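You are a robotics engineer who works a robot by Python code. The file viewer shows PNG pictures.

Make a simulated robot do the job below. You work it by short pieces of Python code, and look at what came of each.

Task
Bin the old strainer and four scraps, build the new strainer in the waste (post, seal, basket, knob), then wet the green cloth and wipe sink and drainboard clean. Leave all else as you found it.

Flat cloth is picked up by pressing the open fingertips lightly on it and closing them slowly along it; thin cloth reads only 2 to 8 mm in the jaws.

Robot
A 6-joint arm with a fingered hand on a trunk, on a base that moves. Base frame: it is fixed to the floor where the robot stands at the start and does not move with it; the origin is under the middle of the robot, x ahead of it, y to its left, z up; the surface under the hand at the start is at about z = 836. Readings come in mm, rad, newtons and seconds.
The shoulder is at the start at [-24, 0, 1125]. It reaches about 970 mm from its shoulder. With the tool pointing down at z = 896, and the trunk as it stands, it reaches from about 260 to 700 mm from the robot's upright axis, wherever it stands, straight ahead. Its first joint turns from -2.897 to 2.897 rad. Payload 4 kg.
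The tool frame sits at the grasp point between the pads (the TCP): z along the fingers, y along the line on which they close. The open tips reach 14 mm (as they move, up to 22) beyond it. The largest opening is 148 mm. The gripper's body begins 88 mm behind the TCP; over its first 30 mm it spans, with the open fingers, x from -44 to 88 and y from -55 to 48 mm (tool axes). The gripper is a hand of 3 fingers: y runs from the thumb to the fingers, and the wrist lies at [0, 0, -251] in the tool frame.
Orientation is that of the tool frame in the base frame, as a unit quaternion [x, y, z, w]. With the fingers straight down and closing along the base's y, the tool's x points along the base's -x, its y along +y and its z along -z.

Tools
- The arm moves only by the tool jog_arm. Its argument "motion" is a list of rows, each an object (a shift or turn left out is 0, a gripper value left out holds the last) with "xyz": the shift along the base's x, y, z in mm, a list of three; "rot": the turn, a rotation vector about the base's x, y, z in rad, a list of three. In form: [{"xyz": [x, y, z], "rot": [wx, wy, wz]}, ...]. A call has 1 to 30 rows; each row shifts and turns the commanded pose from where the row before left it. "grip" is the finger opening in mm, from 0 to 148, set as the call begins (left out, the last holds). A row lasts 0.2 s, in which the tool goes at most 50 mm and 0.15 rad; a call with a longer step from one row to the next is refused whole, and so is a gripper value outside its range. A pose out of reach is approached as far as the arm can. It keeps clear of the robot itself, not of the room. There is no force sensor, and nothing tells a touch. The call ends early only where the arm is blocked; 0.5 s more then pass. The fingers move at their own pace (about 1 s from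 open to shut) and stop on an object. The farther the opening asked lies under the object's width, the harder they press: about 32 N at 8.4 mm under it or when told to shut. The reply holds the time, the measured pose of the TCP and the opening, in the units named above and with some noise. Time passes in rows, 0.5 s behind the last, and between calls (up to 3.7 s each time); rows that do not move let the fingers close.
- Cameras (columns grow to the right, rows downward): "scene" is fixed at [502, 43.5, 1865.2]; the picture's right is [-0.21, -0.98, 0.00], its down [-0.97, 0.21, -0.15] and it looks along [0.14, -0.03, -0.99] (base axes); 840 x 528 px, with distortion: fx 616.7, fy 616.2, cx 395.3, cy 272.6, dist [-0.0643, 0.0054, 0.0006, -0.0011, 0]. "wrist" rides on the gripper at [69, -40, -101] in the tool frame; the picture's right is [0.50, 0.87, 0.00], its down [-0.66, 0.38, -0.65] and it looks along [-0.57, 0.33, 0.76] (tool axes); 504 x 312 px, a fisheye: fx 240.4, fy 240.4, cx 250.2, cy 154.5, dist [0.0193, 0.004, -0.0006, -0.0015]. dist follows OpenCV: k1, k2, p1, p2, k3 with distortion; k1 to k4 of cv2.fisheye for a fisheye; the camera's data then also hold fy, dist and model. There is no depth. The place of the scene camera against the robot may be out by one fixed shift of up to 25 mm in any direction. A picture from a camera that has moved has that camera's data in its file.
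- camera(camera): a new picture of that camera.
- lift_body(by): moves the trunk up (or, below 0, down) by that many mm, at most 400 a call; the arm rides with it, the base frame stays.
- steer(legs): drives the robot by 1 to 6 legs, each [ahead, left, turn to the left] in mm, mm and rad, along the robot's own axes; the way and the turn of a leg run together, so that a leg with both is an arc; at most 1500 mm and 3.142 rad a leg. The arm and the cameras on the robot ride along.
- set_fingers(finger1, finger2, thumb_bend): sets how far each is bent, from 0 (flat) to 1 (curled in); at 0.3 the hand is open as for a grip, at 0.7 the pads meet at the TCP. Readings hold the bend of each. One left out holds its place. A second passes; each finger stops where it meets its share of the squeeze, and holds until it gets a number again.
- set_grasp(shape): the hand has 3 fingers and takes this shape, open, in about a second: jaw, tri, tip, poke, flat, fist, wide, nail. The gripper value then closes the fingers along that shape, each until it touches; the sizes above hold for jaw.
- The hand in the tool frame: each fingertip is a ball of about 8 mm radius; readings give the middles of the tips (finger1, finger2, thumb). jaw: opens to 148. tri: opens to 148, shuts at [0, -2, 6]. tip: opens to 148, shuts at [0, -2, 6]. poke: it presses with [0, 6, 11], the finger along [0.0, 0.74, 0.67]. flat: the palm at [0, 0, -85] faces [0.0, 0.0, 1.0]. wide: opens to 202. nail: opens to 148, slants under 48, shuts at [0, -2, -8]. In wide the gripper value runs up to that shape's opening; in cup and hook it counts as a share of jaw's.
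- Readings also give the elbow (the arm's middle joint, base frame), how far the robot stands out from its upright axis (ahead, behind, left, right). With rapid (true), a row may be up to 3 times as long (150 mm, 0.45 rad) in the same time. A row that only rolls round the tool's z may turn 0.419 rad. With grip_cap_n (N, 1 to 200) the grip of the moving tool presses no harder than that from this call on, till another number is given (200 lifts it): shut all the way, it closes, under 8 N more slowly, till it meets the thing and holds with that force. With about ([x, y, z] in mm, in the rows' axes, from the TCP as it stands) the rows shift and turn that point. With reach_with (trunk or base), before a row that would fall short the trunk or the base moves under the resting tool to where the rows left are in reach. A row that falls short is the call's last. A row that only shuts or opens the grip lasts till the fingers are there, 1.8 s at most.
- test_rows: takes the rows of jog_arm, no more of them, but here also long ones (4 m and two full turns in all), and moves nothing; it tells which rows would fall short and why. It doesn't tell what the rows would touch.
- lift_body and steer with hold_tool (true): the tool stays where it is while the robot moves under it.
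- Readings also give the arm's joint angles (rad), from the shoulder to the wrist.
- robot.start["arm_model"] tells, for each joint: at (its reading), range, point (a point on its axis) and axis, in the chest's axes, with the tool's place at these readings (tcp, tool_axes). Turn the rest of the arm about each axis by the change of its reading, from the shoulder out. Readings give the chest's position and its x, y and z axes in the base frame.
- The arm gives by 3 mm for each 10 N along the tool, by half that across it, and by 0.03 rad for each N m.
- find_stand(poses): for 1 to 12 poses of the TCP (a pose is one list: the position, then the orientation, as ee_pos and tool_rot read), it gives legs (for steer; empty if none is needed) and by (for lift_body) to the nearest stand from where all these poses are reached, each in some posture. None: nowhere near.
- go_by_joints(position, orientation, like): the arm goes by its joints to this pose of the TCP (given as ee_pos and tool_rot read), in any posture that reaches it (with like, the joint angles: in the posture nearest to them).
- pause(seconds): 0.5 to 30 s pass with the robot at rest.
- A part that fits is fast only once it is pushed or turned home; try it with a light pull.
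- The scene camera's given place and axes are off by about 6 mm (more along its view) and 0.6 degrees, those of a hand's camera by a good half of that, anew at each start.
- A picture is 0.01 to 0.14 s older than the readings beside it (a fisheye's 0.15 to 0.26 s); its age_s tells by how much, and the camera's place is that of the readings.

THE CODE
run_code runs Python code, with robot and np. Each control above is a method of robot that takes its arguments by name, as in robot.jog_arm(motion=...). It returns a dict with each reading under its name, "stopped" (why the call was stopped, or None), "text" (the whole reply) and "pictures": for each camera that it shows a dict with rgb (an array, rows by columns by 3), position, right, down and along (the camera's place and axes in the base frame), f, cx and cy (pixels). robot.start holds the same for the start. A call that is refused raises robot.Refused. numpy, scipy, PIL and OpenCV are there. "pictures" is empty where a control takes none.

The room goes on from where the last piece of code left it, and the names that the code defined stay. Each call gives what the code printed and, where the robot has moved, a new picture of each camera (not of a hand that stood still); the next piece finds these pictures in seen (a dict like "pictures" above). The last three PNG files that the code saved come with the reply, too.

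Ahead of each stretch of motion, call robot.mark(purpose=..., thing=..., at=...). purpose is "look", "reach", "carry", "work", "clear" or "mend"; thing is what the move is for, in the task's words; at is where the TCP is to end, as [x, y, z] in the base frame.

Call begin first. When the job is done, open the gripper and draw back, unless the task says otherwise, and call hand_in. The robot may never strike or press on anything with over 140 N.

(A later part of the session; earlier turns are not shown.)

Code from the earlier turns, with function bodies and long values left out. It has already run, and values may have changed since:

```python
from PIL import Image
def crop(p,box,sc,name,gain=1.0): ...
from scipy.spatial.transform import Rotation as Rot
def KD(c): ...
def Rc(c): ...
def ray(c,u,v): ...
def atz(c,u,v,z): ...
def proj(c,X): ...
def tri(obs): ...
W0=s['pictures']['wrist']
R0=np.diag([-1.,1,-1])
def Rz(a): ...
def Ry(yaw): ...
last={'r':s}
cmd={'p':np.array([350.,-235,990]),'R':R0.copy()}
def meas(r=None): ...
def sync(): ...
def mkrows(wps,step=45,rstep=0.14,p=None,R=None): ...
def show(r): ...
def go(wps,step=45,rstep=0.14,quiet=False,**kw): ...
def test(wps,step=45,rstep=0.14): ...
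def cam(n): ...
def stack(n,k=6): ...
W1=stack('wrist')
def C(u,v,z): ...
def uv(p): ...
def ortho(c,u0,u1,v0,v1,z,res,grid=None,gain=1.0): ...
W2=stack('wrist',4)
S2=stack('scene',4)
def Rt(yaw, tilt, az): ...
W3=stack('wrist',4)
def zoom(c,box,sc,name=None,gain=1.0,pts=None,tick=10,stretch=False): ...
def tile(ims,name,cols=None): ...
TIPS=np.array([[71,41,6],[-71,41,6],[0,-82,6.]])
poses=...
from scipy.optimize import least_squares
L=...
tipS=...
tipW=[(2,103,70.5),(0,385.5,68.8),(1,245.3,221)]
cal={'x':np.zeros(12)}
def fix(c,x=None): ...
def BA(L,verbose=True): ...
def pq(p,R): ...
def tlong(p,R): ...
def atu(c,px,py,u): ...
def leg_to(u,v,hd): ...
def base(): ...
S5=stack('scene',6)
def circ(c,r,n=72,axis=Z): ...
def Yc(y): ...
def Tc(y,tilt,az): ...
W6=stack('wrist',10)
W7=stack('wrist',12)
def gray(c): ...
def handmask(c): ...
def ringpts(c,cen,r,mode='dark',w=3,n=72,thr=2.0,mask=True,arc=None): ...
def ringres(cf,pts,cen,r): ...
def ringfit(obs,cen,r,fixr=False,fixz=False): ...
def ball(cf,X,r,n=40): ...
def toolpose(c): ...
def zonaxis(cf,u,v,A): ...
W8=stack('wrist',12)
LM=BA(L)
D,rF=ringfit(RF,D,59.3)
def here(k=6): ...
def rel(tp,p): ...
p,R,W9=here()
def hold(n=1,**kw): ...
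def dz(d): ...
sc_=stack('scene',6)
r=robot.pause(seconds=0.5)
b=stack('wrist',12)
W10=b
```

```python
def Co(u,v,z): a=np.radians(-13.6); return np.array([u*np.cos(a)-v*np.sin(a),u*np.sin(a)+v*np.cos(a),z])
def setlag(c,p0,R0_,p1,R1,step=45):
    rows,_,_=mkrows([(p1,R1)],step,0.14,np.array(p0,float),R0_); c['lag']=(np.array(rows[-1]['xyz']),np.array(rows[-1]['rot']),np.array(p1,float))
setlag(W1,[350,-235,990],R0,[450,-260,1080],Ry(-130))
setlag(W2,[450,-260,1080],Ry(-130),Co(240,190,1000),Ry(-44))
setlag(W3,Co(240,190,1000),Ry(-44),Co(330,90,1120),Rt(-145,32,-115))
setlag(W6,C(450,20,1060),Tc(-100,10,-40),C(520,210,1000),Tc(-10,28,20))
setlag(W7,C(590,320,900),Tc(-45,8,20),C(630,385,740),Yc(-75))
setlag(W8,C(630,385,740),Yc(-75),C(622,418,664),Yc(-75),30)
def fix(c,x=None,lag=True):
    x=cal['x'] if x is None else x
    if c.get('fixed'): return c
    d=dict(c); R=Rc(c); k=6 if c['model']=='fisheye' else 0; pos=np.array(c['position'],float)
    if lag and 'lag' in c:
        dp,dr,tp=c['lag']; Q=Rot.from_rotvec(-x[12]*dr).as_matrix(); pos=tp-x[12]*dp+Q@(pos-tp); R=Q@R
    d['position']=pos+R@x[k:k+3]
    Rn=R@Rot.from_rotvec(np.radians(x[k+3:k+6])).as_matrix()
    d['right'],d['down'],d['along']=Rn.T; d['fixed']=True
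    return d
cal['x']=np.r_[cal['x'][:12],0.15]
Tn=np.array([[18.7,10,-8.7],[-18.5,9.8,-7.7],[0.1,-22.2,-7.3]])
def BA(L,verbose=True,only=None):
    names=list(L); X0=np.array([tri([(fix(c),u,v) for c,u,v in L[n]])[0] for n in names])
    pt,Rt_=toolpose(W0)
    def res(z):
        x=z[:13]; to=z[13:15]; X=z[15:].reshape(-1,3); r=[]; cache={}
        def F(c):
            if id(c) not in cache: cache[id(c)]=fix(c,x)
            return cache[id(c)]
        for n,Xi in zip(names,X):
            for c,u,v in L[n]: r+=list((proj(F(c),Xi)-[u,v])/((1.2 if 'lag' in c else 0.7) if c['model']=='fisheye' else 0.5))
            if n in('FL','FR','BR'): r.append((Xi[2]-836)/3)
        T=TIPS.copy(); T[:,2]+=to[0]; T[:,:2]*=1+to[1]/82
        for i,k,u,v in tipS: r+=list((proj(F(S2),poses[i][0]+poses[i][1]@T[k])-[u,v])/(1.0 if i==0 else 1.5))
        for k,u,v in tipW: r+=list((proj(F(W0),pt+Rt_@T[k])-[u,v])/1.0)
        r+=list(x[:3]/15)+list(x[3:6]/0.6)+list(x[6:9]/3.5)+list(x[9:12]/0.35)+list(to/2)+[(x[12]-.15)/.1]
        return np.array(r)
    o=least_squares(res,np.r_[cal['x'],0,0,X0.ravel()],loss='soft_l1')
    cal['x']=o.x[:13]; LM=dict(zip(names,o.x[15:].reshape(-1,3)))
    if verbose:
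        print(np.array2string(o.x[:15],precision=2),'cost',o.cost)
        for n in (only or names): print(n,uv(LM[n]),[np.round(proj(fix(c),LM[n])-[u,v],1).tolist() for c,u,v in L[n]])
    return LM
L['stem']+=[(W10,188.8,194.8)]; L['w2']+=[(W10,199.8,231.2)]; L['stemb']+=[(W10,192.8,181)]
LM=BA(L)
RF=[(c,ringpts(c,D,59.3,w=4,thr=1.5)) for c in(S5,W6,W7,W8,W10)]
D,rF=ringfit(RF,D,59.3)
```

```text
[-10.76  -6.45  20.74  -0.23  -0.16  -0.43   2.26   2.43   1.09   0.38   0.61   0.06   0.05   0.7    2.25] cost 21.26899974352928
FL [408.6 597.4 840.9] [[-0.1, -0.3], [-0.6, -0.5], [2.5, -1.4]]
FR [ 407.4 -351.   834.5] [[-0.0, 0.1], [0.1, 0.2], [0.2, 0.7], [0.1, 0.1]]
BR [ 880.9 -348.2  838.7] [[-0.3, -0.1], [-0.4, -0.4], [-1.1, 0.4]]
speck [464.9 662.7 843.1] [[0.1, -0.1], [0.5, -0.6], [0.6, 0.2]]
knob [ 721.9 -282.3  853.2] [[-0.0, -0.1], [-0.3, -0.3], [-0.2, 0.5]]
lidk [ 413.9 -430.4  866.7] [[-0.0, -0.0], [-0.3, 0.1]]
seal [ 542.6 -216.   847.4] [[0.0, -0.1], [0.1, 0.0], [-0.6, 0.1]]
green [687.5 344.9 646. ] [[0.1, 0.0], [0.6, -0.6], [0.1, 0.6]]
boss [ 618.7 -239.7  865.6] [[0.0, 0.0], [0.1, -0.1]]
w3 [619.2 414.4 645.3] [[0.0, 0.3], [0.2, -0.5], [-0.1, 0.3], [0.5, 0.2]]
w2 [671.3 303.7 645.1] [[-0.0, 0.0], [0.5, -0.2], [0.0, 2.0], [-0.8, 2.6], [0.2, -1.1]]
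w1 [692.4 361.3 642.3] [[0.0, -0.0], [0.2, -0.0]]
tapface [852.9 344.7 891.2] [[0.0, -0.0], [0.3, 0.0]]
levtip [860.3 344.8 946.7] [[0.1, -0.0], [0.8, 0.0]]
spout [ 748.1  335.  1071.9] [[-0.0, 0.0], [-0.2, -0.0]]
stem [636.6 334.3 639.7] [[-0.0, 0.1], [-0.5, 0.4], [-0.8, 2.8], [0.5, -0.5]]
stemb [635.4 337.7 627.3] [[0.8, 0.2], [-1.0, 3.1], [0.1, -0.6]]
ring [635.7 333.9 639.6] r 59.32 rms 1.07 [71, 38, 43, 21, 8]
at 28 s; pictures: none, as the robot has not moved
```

```python
LAGV=[W1,W2,W3,W6,W7,W8]
for i,c in enumerate(LAGV): c['li']=12+i
cal['x']=np.r_[cal['x'][:12],[0.1]*6]
def fix(c,x=None):
    x=cal['x'] if x is None else x
    if c.get('fixed'): return c
    d=dict(c); R=Rc(c); k=6 if c['model']=='fisheye' else 0; pos=np.array(c['position'],float)
    if 'li' in c:
        f=x[c['li']]; dp,dr,tp=c['lag']; Q=Rot.from_rotvec(-f*dr).as_matrix(); pos=tp-f*dp+Q@(pos-tp); R=Q@R
    d['position']=pos+R@x[k:k+3]
    Rn=R@Rot.from_rotvec(np.radians(x[k+3:k+6])).as_matrix()
    d['right'],d['down'],d['along']=Rn.T; d['fixed']=True
    return d
def BA(L,verbose=True,only=None):
    names=list(L); X0=np.array([tri([(fix(c),u,v) for c,u,v in L[n]])[0] for n in names])
    pt,Rt_=toolpose(W0); N=18
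    def res(z):
        x=z[:N]; to=z[N:N+2]; X=z[N+2:].reshape(-1,3); r=[]; cache={}
        def F(c):
            if id(c) not in cache: cache[id(c)]=fix(c,x)
            return cache[id(c)]
        for n,Xi in zip(names,X):
            for c,u,v in L[n]: r+=list((proj(F(c),Xi)-[u,v])/((1.0 if 'lag' in c else 0.7) if c['model']=='fisheye' else 0.5))
            if n in('FL','FR','BR'): r.append((Xi[2]-836)/3)
        T=TIPS.copy(); T[:,2]+=to[0]; T[:,:2]*=1+to[1]/82
        for i,k,u,v in tipS: r+=list((proj(F(S2),poses[i][0]+poses[i][1]@T[k])-[u,v])/(1.0 if i==0 else 1.5))
        for k,u,v in tipW: r+=list((proj(F(W0),pt+Rt_@T[k])-[u,v])/1.0)
        r+=list(x[:3]/15)+list(x[3:6]/0.6)+list(x[6:9]/3.5)+list(x[9:12]/0.35)+list(to/2)+list((x[12:]-.1)/.12)
        return np.array(r)
    o=least_squares(res,np.r_[cal['x'],0,0,X0.ravel()],loss='soft_l1')
    cal['x']=o.x[:N]; LM=dict(zip(names,o.x[N+2:].reshape(-1,3)))
    if verbose:
        print(np.array2string(o.x[:N+2],precision=2),'cost',o.cost)
        for n in (only or names): print(n,uv(LM[n]),[np.round(proj(fix(c),LM[n])-[u,v],1).tolist() for c,u,v in L[n]])
    return LM
LM=BA(L)
RF=[(c,ringpts(c,D,59.3,w=4,thr=1.5)) for c in(S5,W6,W7,W8,W10)]
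D,rF=ringfit(RF,D,59.3)
def herep(k=6):
    last['r']=robot.pause(seconds=0.5); return here(k)
p,R=toolpose(W10)
dropP=C(617,345,648)
robot.mark(purpose='carry',thing='scraps',at=list(dropP))
r=go([(rel(C(617,362,660),p),None,25),(rel(dropP,p),None,12)])
p,R,W11=herep(10); print(uv(p))
zoom(W11,(130,60,360,260),5,'a.png',1.5)
```

```text
[-13.45  -6.04  18.44  -0.21  -0.06  -0.55   2.57   2.61   0.76   0.31   0.47   0.15   0.1    0.01   0.06  -0.02   0.1    0.17   0.21   2.23] cost 12.53708141711354
FL [407.3 598.5 840.8] [[-0.1, -0.3], [-1.0, -0.3], [2.5, -0.9]]
FR [ 407.7 -352.2  834.4] [[-0.1, 0.1], [0.2, 0.2], [-0.3, 0.3], [0.5, -0.0]]
BR [ 882.9 -349.1  838.4] [[-0.1, -0.1], [0.0, -0.3], [-0.6, 0.1]]
speck [463.5 664.2 842.3] [[0.1, -0.1], [0.0, -0.5], [0.3, 0.3]]
knob [ 723.2 -283.2  852.2] [[-0.0, -0.0], [-0.2, 0.1], [0.1, 0.0]]
lidk [ 414.2 -432.3  866.4] [[0.0, 0.0], [0.0, -0.0]]
seal [ 543.  -216.4  847.6] [[0.0, -0.1], [0.2, 0.0], [-0.2, 0.3]]
green [686.9 345.7 647.2] [[0.0, 0.0], [0.1, -0.3], [-0.1, 0.3]]
boss [ 619.9 -241.6  862.1] [[0.0, 0.0], [0.0, -0.0]]
w3 [618.3 413.9 650.7] [[0.1, 0.2], [0.2, 0.3], [0.2, 0.4], [-0.0, -0.2]]
w2 [670.5 304.1 647.2] [[-0.0, 0.1], [0.2, -0.4], [0.3, 0.8], [-0.1, 0.2], [0.0, -0.2]]
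w1 [691.6 361.8 644.7] [[-0.0, 0.0], [-0.1, 0.0]]
tapface [852.5 346.3 892.3] [[-0.1, 0.0], [-0.3, -0.0]]
levtip [859.9 346.6 947.6] [[0.0, -0.0], [0.2, 0.0]]
spout [ 747.7  336.9 1072.4] [[-0.1, 0.0], [-0.6, -0.0]]
stem [636.1 334.3 641.4] [[0.1, 0.0], [-0.0, -0.8], [0.0, -0.1], [0.1, 0.3]]
stemb [636.4 334.9 625.8] [[0.8, 0.2], [-0.1, 0.2], [-0.2, -0.2]]
ring [634.8 333.9 644.2] r 58.87 rms 1.13 [72, 37, 44, 19, 6]
t 29.4 pos [680.4 194.2 647.1] err [-1.7 -1.3 -2. ] rerr [0.  0.  0.3] open 5.5 stopped None 
   q [-0.237, 1.206, 0.0, 1.269, -0.059, 0.538, 0.019] base [120.5, 179.9, -0.23] trunk [-275.0, 42.0] elbow [469.8, 182.6, 1176.2]
[618.3 343.8 647.6]
at 30 s; pictures: scene, wrist, a.png
```

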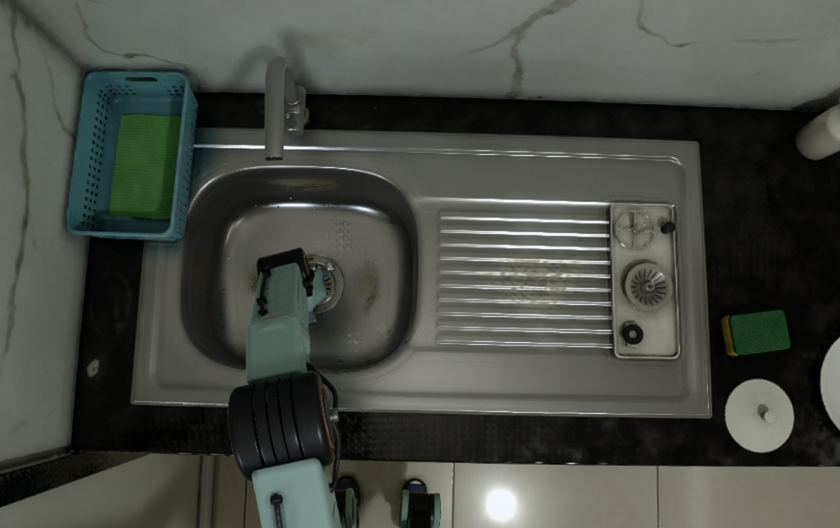

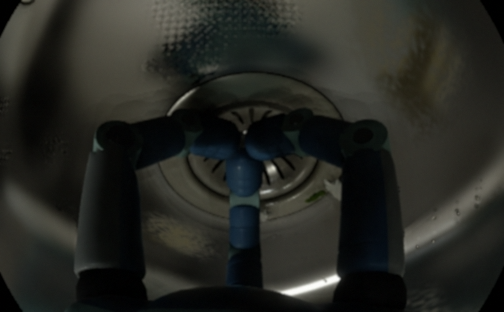

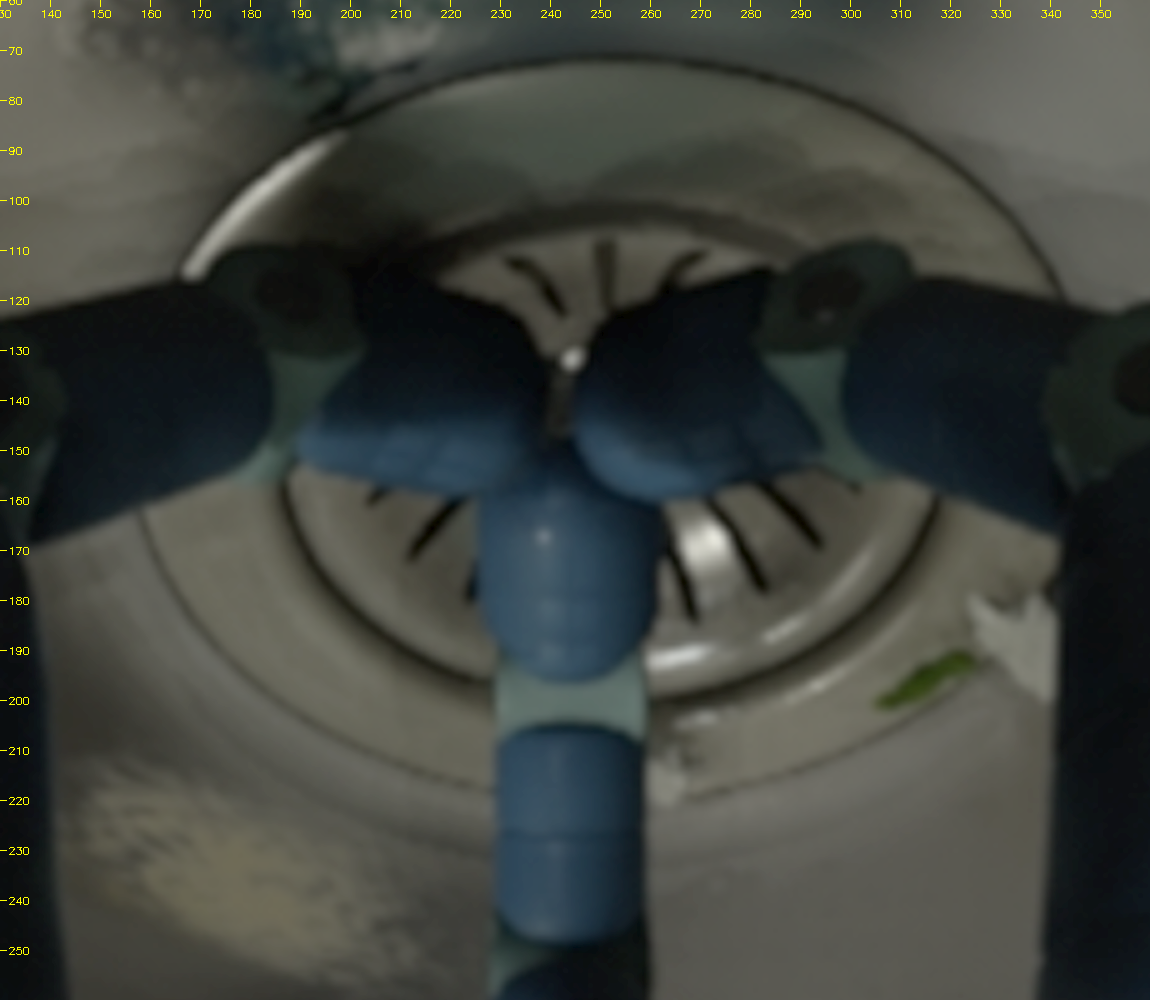

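```python
print(proj(fix(W11),LM['w3']))
robot.mark(purpose='clear',thing='scraps',at=list(C(630,335,680)))
r=hold(1,grip=24); print(r['opening'])
r=go([(dz(12),None)],step=12)
p,R,W12=herep(10); print(uv(p))
zoom(W12,(130,30,380,260),5,'a.png',1.5)
```

```text
[355.5  56.3]
23.1
t 31.6 pos [680.2 196.1 660.3] err [-1.9  0.6 -0.8] rerr [-0.1  0.1  0.3] open 23.0 stopped None 
   q [-0.241, 1.175, 0.0, 1.297, -0.061, 0.541, 0.024] base [120.4, 179.9, -0.23] trunk [-275.0, 42.0] elbow [468.0, 183.3, 1187.4]
[616.2 346.1 659.7]
at 32 s; pictures: scene, wrist, a.png
```

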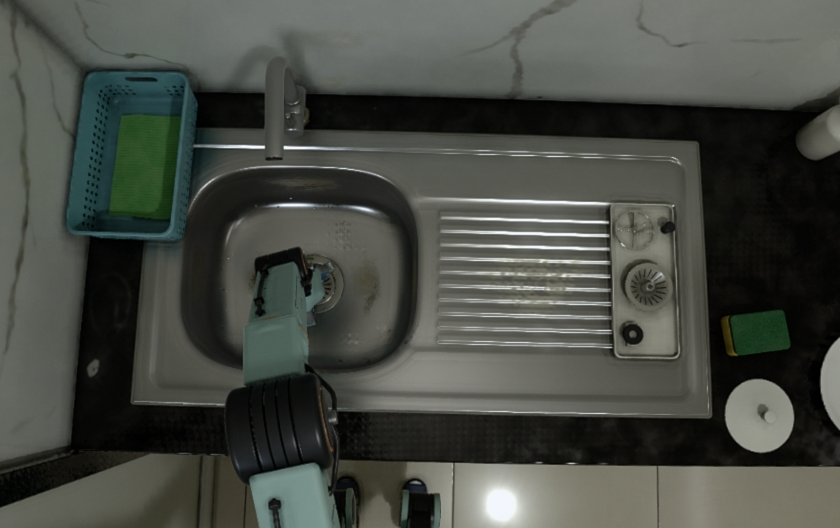

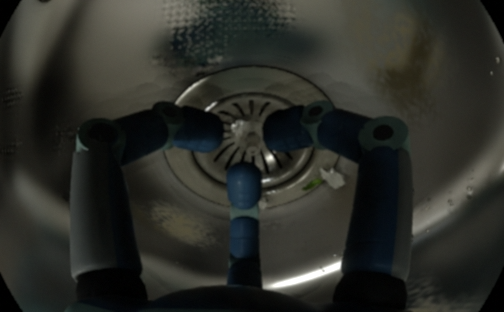

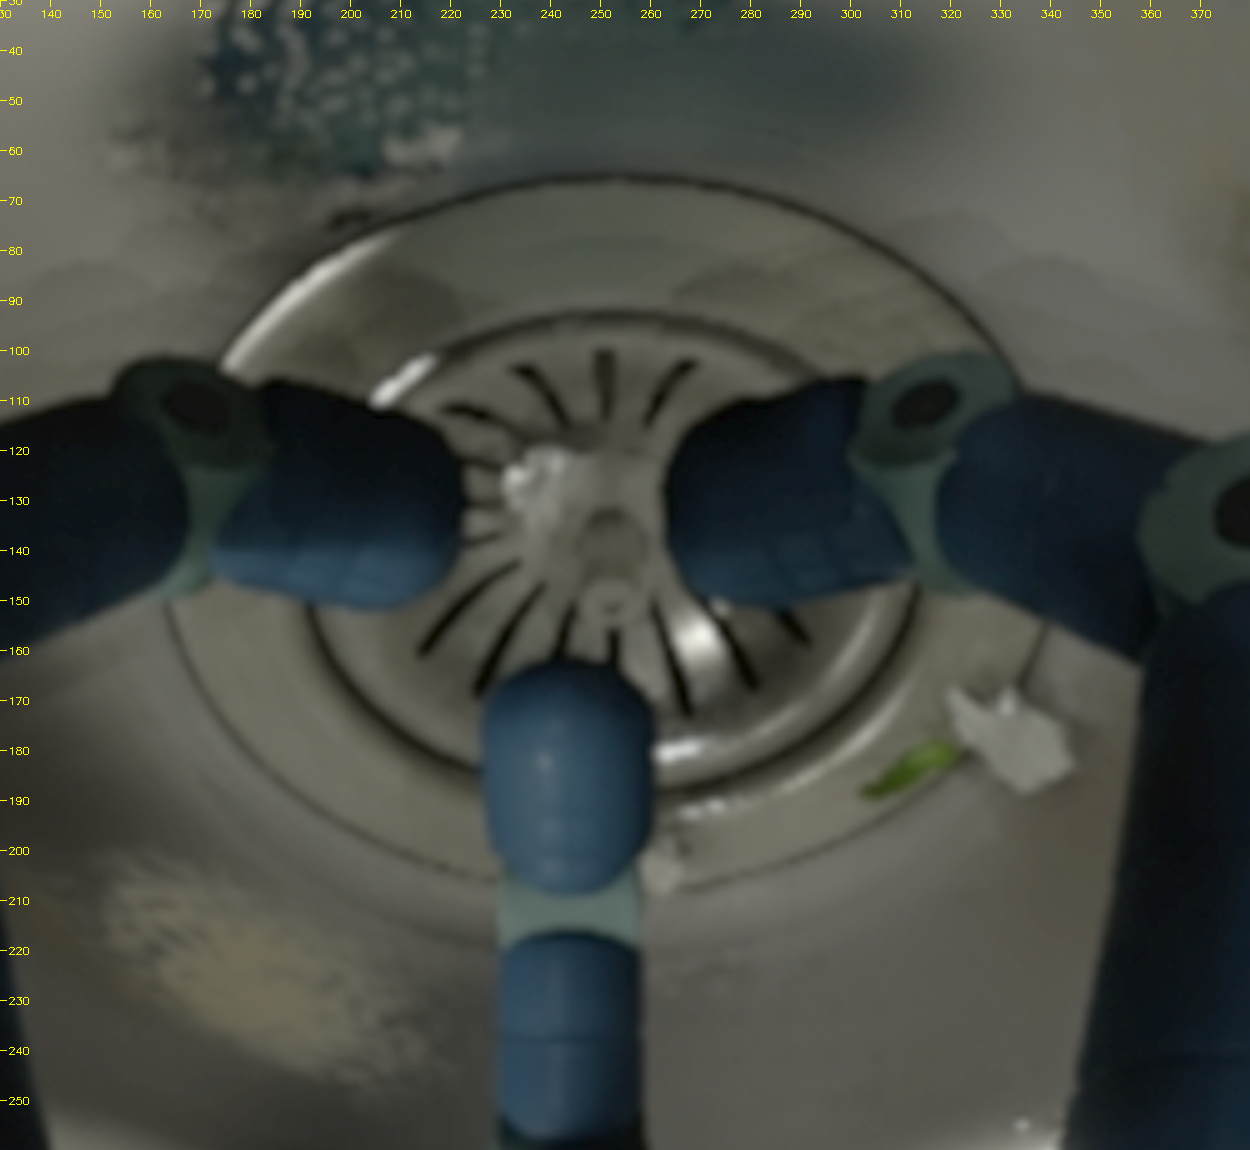

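```python
L['green']+=[(W11,315,196),(W12,311.7,184)]; L['w1'].append((W12,332.5,177.5)); L['stem'].append((W12,252,150.3)); L['stemb'].append((W12,252,137.5))
LM=BA(L,only=['green','w1','w2','w3','stem','stemb'])
RF=[(c,ringpts(c,D,59,w=5,thr=1.5)) for c in(W11,W12)]
D,rF=ringfit(RF,D,59.3); ringfit(RF,D,57,fixr=True)
Image.fromarray(ortho(fix(W12),560,730,250,420,646,0.2,10,1.4)).save('b.png')
T2=LM['w2'].copy(); T2[2]=658
robot.mark(purpose='reach',thing='scraps',at=list(LM['w2']))
r=go([(rel(T2,p),None)],step=25,grip=28)
p,R,W13=herep(10); print(uv(p))
zoom(W13,(130,30,380,260),5,'a.png',1.5,pts=proj(fix(W13),np.array([LM['w2'],C(*uv(p)[:2],646)])))
```

```text
[-13.87  -6.65  19.01  -0.24  -0.01  -0.51   2.71   2.69   0.6    0.32   0.42   0.16   0.09   0.01   0.06  -0.01   0.11   0.17   0.13   2.29] cost 15.969279130420372
green [686.6 344.8 646.8] [[0.1, 0.2], [0.0, -0.6], [-0.3, -0.0], [0.7, -0.8], [-0.3, 1.4]]
w1 [691.1 360.7 646.8] [[0.0, 0.0], [-0.2, 0.3], [-0.0, -0.0]]
w2 [670.7 303.5 647. ] [[-0.1, -0.0], [0.1, -0.4], [0.3, 0.5], [-0.2, 0.3], [-0.0, -0.2]]
w3 [618.6 413.5 650.1] [[-0.0, 0.1], [0.1, 0.1], [0.3, 0.5], [-0.2, -0.2]]
stem [636.2 333.7 640.8] [[0.2, 0.0], [-0.0, -1.2], [-0.2, -0.3], [-0.1, -0.1], [0.3, 0.4]]
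stemb [637.6 332.4 623.4] [[0.5, 0.9], [-0.1, 0.3], [-0.2, -0.2], [0.1, -0.2]]
ring [628.9 340.  655. ] r 53.21 rms 1.69 [37, 45]
ring [633.4 335.6 647.8] r 57.0 rms 1.64 [37, 45]
t 33.3 pos [723.2 140.2 659.1] err [-2.2 -1.4 -0.3] rerr [-0.1  0.1  0.3] open 27.0 stopped None 
   q [-0.155, 1.272, 0.0, 1.042, -0.031, 0.698, -0.089] base [120.5, 179.9, -0.23] trunk [-275.0, 42.0] elbow [473.0, 156.0, 1154.0]
[671.4 302.8 658.6]
at 34 s; pictures: scene, wrist, b.png, a.png
```

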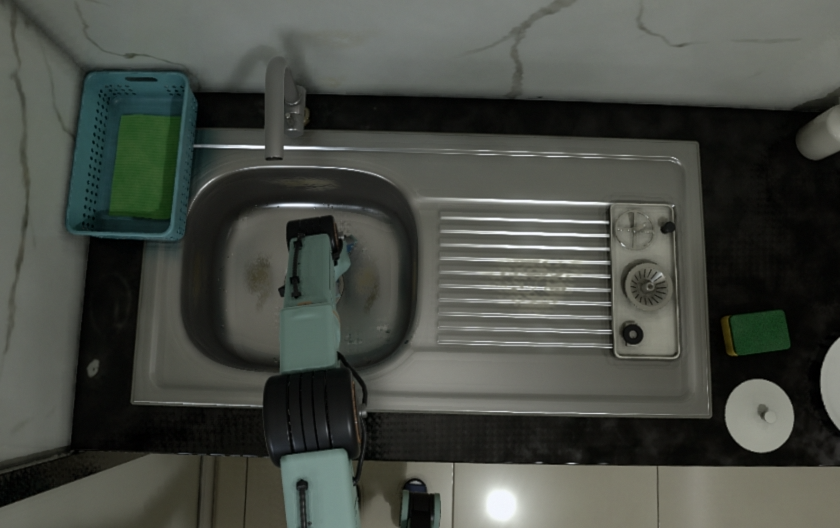

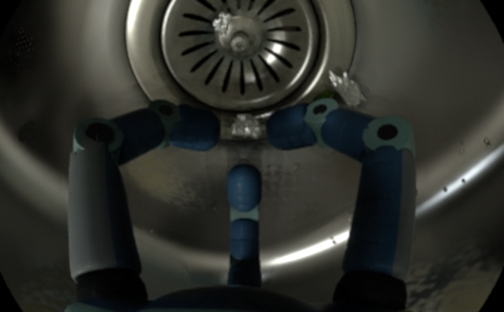

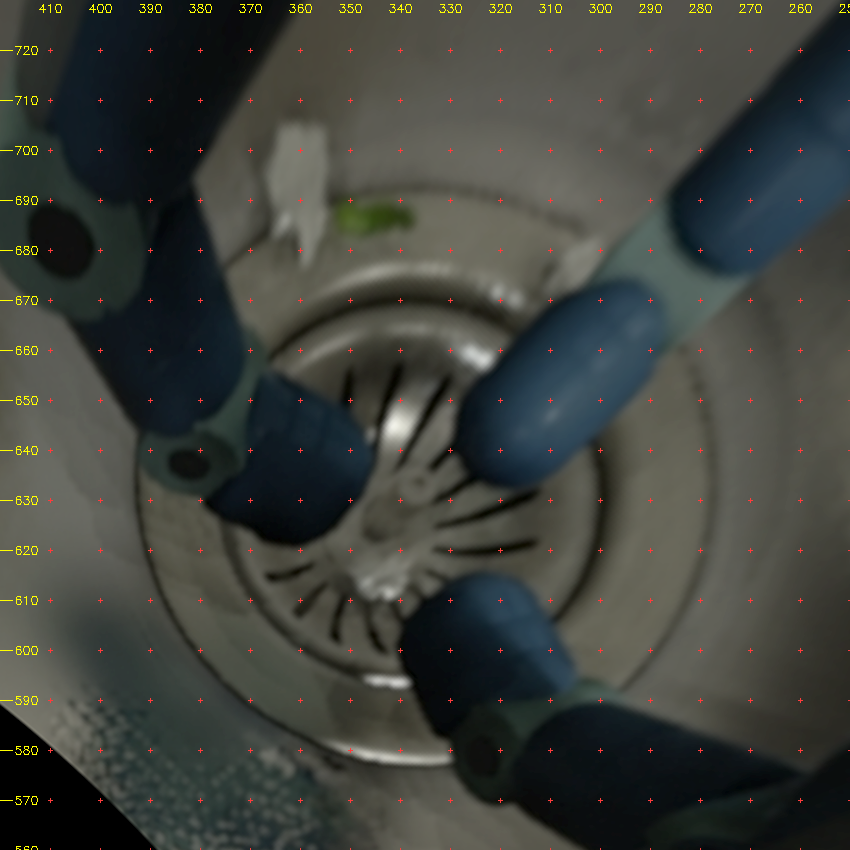

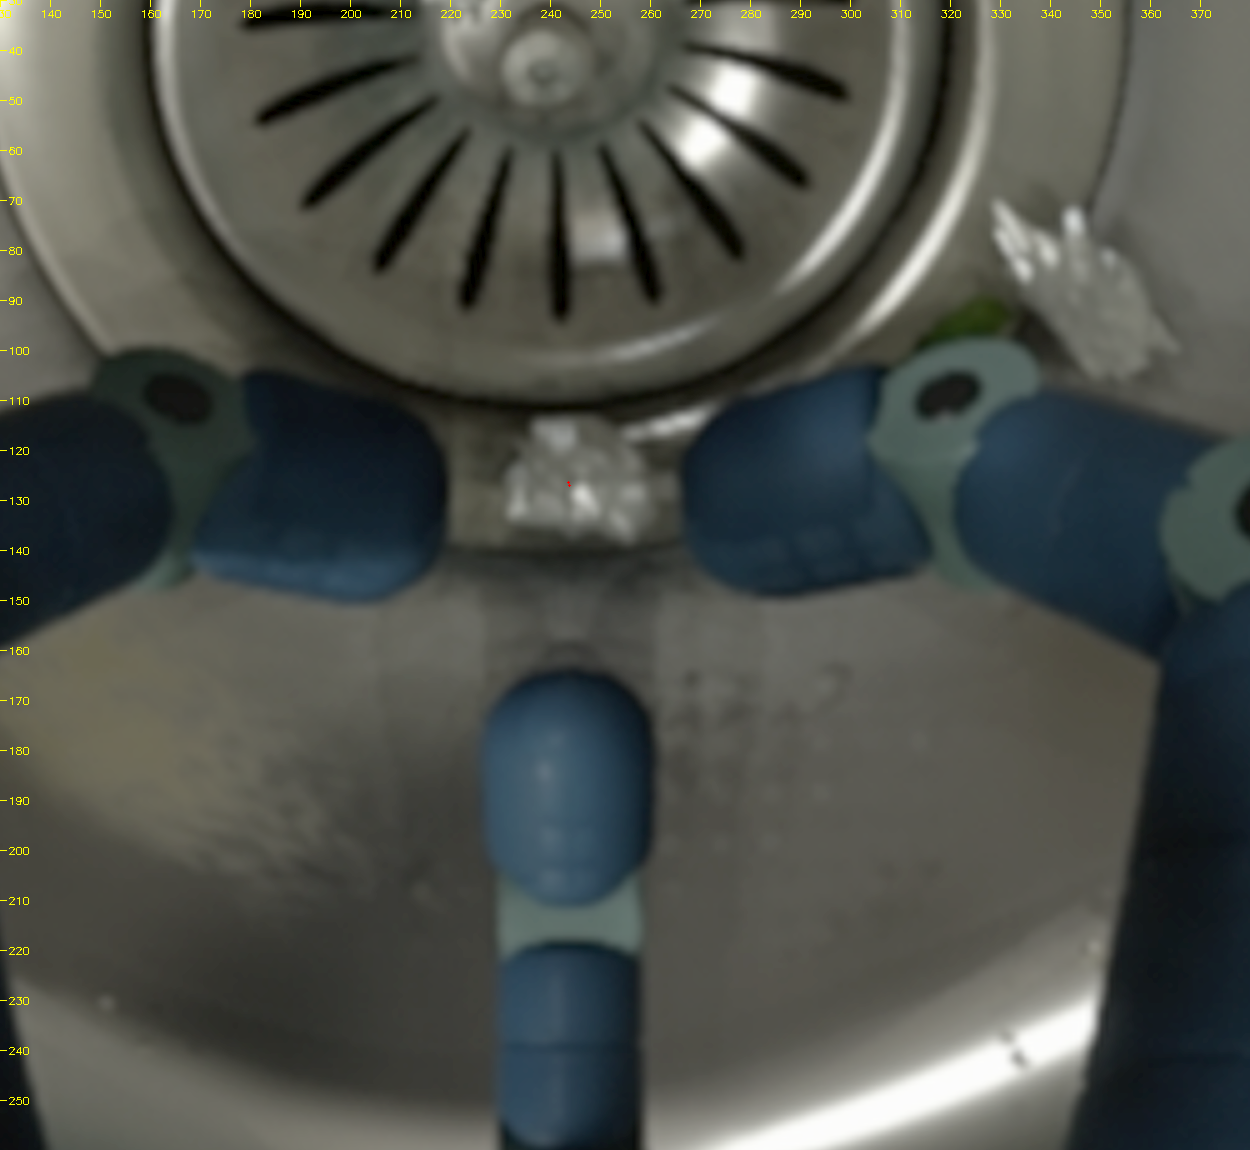

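```python
T2=C(671,303.5,644)
r=go([(rel(T2+[0,0,4],p),None,12),(rel(T2,p),None,4)]); print(r['fingertips'])
r=hold(4,grip=0); show(r); print(r['fingertips'])
a=cam('wrist')
robot.mark(purpose='carry',thing='scraps',at=list(C(645,318,650)))
r=go([(rel(C(671,303.5,656),p),None,8),(rel(C(646,316,654),p),None,15)]); print(r['fingertips'])
p2,R,b=herep(6); print(uv(p2))
tile([zoom(x,(160,60,330,220),4,gain=1.6) for x in(a,b)],'a.png')
```

```text
t 34.5 pos [723.  142.  646.3] err [-2.2 -0.4  1.5] rerr [-0.1 -0.1  0.3] open 27.5 stopped None 
   q [-0.157, 1.307, 0.0, 1.009, -0.033, 0.695, -0.086] base [120.5, 179.9, -0.23] trunk [-275.0, 42.0] elbow [471.3, 157.4, 1134.7]
[[18.2, 11.0, -7.6], [-18.3, 9.3, -9.3], [0.4, -21.9, -9.3]]
t 36.2 pos [722.8 141.8 645.4] err [-2.4 -0.6  0.6] rerr [-0.1  0.1  0.3] open 12.2 stopped None 
   q [-0.157, 1.307, 0.0, 1.009, -0.031, 0.693, -0.087] base [120.5, 179.9, -0.23] trunk [-275.0, 42.0] elbow [471.3, 157.4, 1134.7]
[[12.2, 5.6, -8.3], [-10.8, 6.5, -8.1], [-0.2, -14.0, -8.3]]
t 37.4 pos [700.8 159.3 639.9] err [-2.6 -1.7 -0.3] rerr [-0.1  0.1  0.3] open 7.8 stopped None 
   q [-0.183, 1.265, 0.0, 1.141, -0.042, 0.606, -0.051] base [120.5, 179.9, -0.23] trunk [-275.0, 42.0] elbow [471.3, 165.0, 1154.8]
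[[6.4, 3.7, -10.9], [-6.7, 4.1, -10.6], [0.4, -10.1, -10.4]]
[645.4 315.8 641.8]
at 38 s; pictures: scene, wrist, a.png
```

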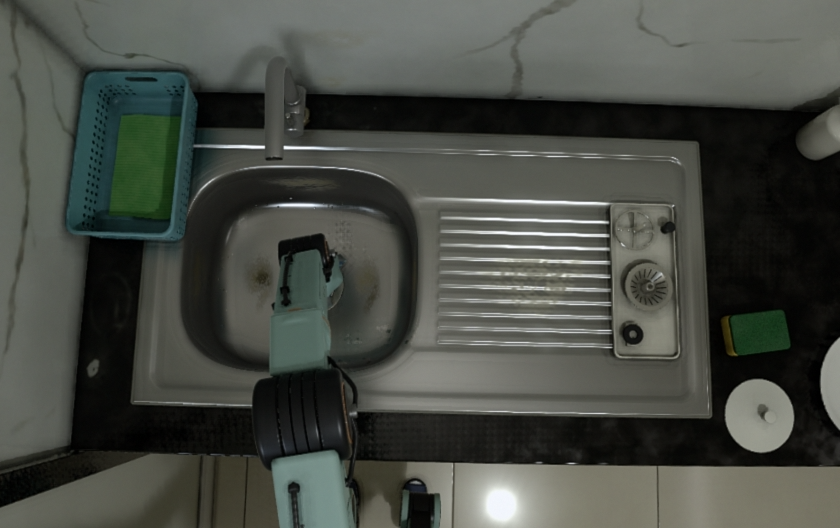

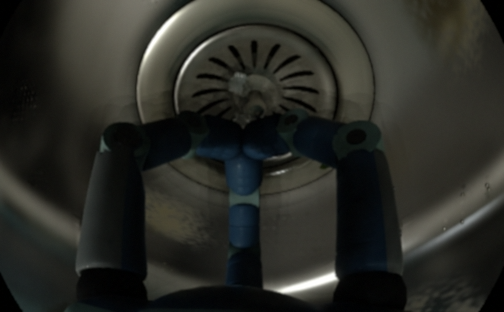

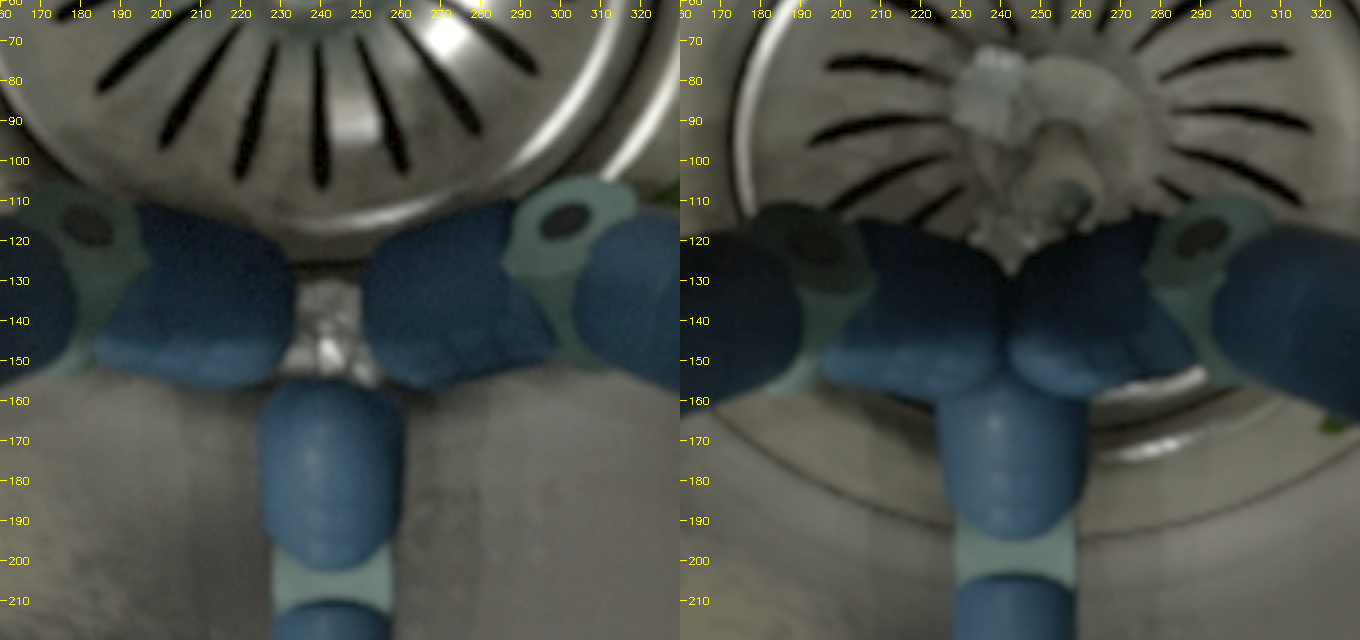

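```python
OFF={'d':cmd['p']*0+np.array([2.3,1.2,0.8])}
def tc(t): return np.array(t,float)+OFF['d']
def look(k=8,free=True):
    p,R,c=herep(k)
    if free: OFF['d']=cmd['p']-p
    print('at',uv(p),'off',OFF['d']); return p,R,c
T1=C(692,360.5,660)
robot.mark(purpose='reach',thing='scraps',at=list(LM['w1']))
r=go([(tc(C(646,316,660)),None,20),(tc(T1),Yc(-60),25)],grip=30)
p,R,W14=look(10)
zoom(W14,(90,0,380,220),4.5,'a.png',1.5,pts=proj(fix(W14),np.array([LM['w1'],C(*uv(p)[:2],646)])))
```

```text
t 39.4 pos [755.3 195.  658.5] err [-2.9  0.2 -2.3] rerr [-0.1  0.2 -0.2] open 29.2 stopped None 
   q [-0.239, 1.375, 0.0, 0.796, -0.042, 0.845, -0.258] base [120.5, 179.9, -0.23] trunk [-275.0, 42.0] elbow [472.8, 187.4, 1110.3]
at [691.6 362.4 658.6] off [ 2.3 -0.7  2.2]
at 40 s; pictures: scene, wrist, a.png
```

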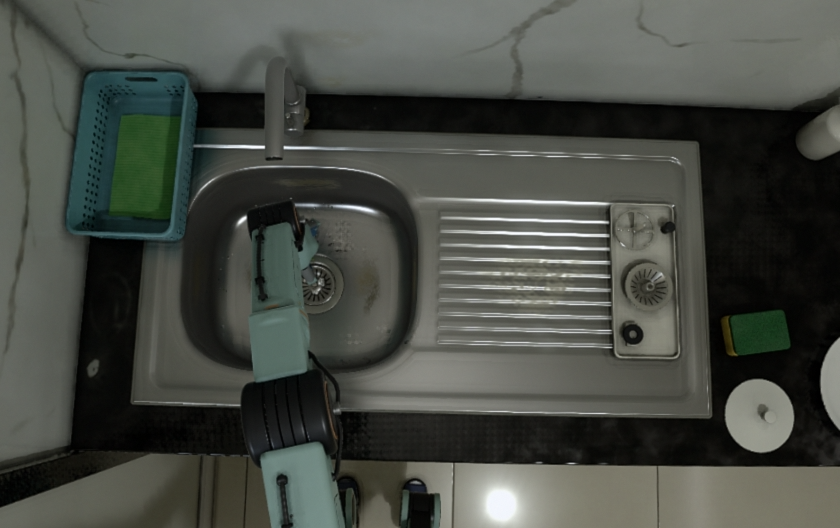

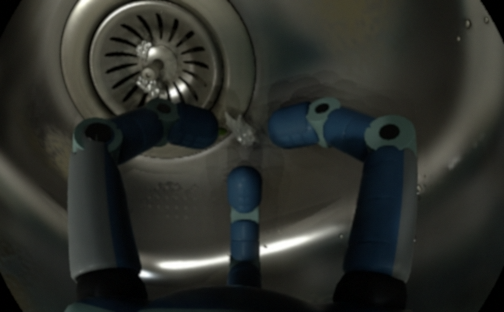

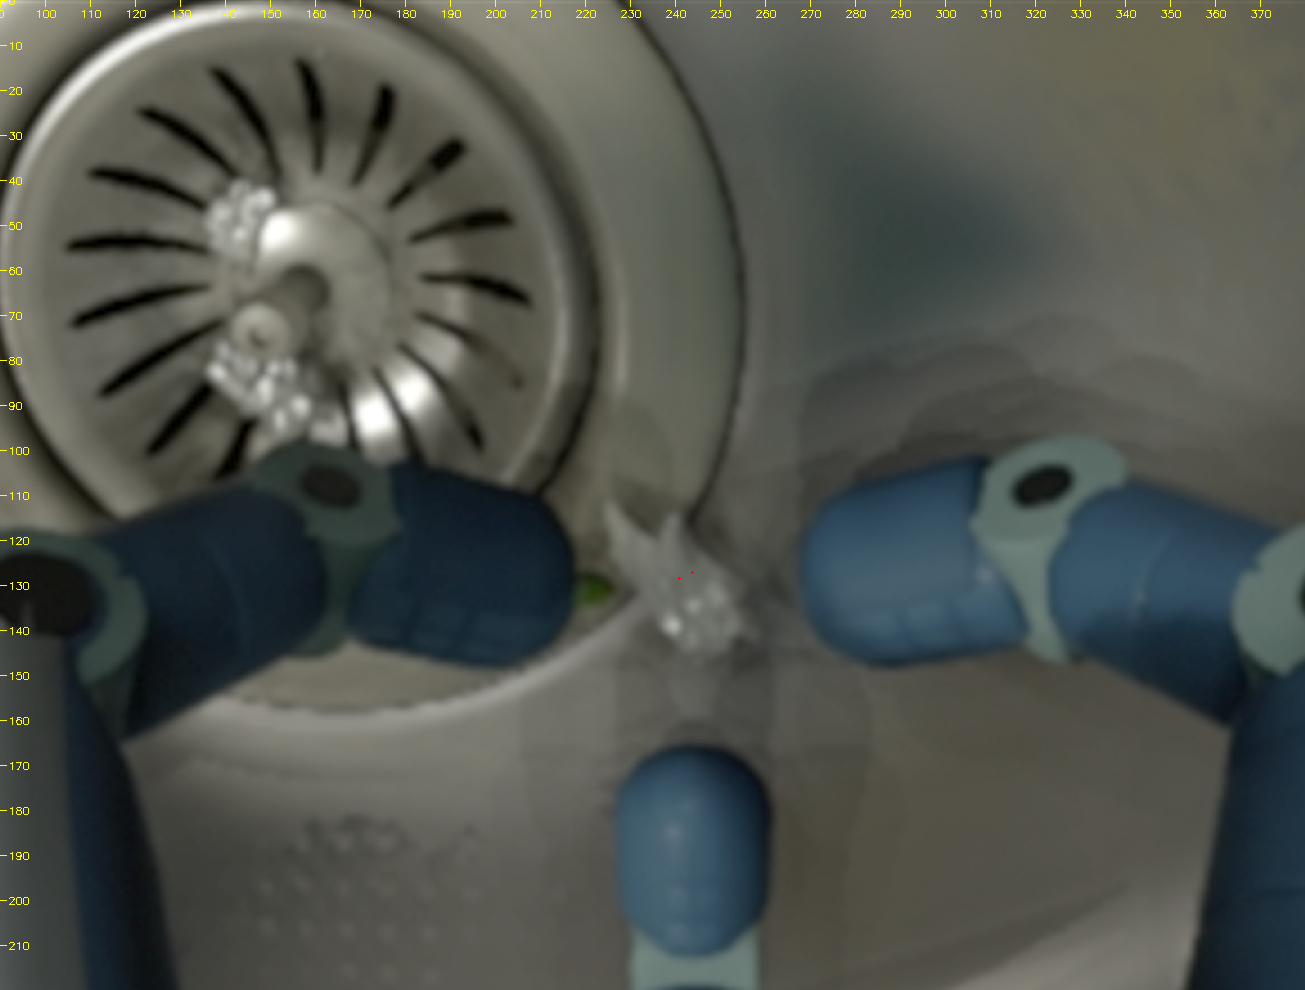

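```python
L['w1'].append((W14,241.5,130)); L['stem'].append((W14,147.8,74.5)); L['w2']=L['w2'][:]+[(W13,245,126)]; L['stem'].append((W13,239.3,44))
T1=C(692,361,644.3)
r=go([(tc(T1+[0,0,4]),Yc(-66),12),(tc(T1),None,4)]); print(r['fingertips'])
r=hold(3,grip=0); show(r); print(r['fingertips'])
a=cam('wrist')
robot.mark(purpose='carry',thing='scraps',at=list(C(647,350,651)))
r=go([(tc(T1+[0,0,14]),None,7),(tc(C(646,350,654)),None,16)]); print(r['fingertips'])
p,R,b=look(6)
tile([zoom(x,(150,60,340,220),4,gain=1.6) for x in(a,b)],'a.png')
```

```text
t 40.6 pos [757.  193.3 646.3] err [-1.3 -0.1 -0.2] rerr [-0.1 -0.1  0. ] open 29.7 stopped None 
   q [-0.236, 1.414, 0.0, 0.754, -0.042, 0.846, -0.161] base [120.5, 179.9, -0.23] trunk [-275.0, 42.0] elbow [473.5, 184.4, 1095.9]
[[19.2, 10.9, -7.0], [-20.8, 10.5, -9.0], [-0.5, -24.1, -8.6]]
t 42.3 pos [757.2 193.2 646.4] err [-1.1 -0.2 -0.1] rerr [-0.1 -0.2  0.1] open 9.0 stopped None 
   q [-0.236, 1.412, 0.0, 0.756, -0.042, 0.843, -0.161] base [120.5, 179.9, -0.23] trunk [-275.0, 42.0] elbow [471.3, 186.2, 1098.8]
[[13.4, 6.7, -8.4], [-8.2, 3.3, -8.1], [0.7, -14.2, -8.0]]
t 43.9 pos [709.2 193.  656.3] err [-1.8 -0.1  0.1] rerr [-0.1 -0.1  0.1] open 8.6 stopped None 
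   q [-0.236, 1.244, 0.0, 1.129, -0.052, 0.639, -0.147] base [120.5, 179.9, -0.23] trunk [-275.0, 42.0] elbow [471.8, 181.9, 1162.1]
[[13.4, 6.7, -8.4], [-8.2, 3.3, -8.1], [-0.7, -13.3, -9.4]]
at [646.6 349.6 654.9] off [ 1.8 -0.1  1.4]
at 44 s; pictures: scene, wrist, a.png
```

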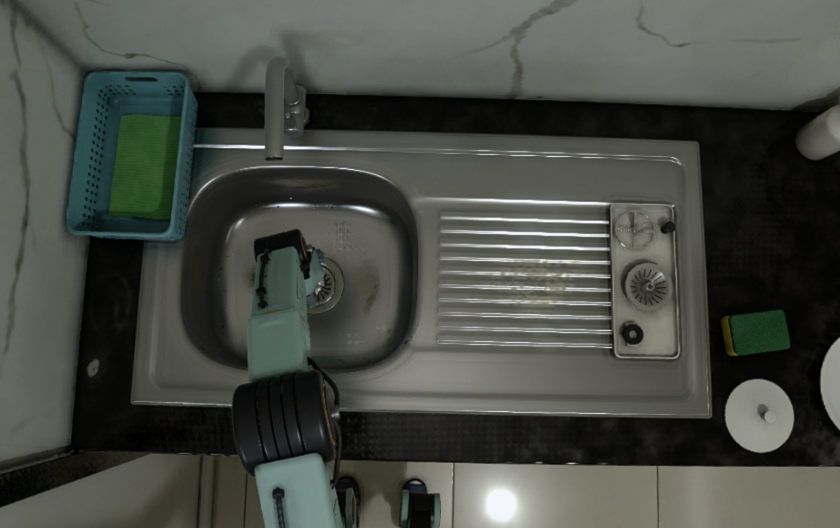

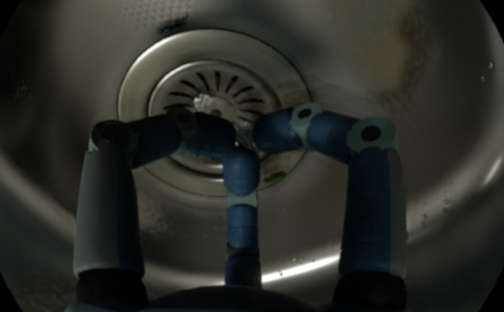

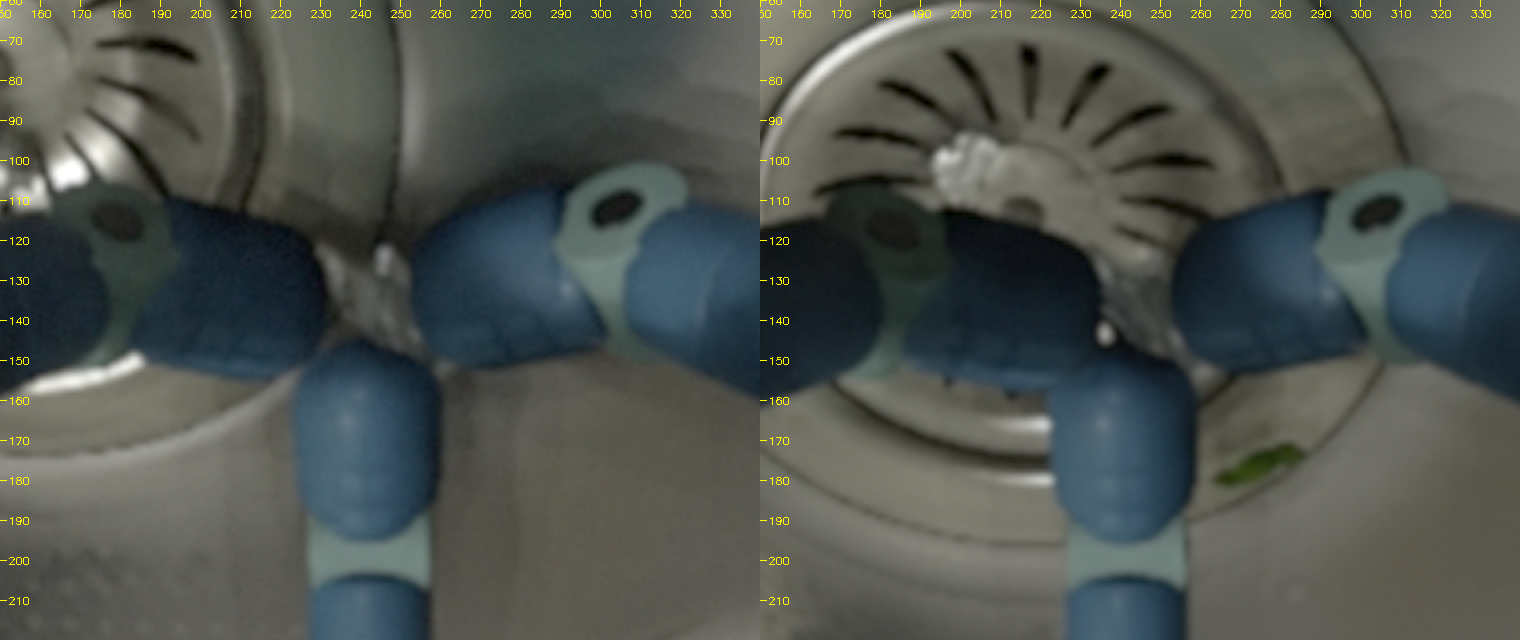

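```python
W15=b; L['green'].append((W15,274.3,176.3)); LM=BA(L,only=['green','w1','w2','stem'])
r=go([(tc(C(641,352,649)),None,8)],quiet=True)
r=hold(1,grip=26)
G=LM['green'].copy()
robot.mark(purpose='reach',thing='scraps',at=list(G))
r=go([(tc(C(645,351,659)),None,12),(tc(np.r_[G[:2],657]),Yc(-90),20)],grip=23)
p,R,W16=look(10)
zoom(W16,(110,0,380,220),4.5,'a.png',1.5,pts=proj(fix(W16),np.array([G,C(*uv(p)[:2],646)])))
```

```text
[-13.35  -5.83  19.17  -0.19  -0.05  -0.52   2.56   2.4    0.62   0.27   0.51   0.11   0.09   0.02   0.05  -0.     0.11   0.17   0.37   2.35] cost 20.34660601307967
green [686.8 344.9 646.9] [[0.2, 0.2], [-0.1, -0.7], [-0.3, 0.1], [0.7, -0.3], [-0.3, 1.8], [0.0, -0.3]]
w1 [691.9 360.7 646.5] [[0.2, -0.2], [-0.4, 0.5], [0.2, 0.4], [-0.1, -0.6]]
w2 [670.8 304.2 647. ] [[-0.3, 0.0], [0.3, -0.3], [0.6, 0.4], [0.1, 0.2], [0.3, -0.4], [-0.4, 0.2]]
stem [636.4 334.1 640.9] [[0.1, 0.0], [0.1, -1.0], [0.1, -0.1], [0.1, 0.1], [0.8, 0.7], [0.3, -0.9], [-1.5, 0.3]]
t 48.4 pos [748.  178.6 657.4] err [-1.  -0.8 -1. ] rerr [ 0.   0.3 -0.1] open 22.7 stopped None 
   q [-0.215, 1.353, 0.0, 0.857, -0.037, 0.806, 0.236] base [120.5, 179.9, -0.23] trunk [-275.0, 42.0] elbow [473.6, 175.4, 1122.8]
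at [687.1 344.9 656.1] off [ 1.4 -0.1  2.2]
at 49 s; pictures: scene, wrist, a.png
```

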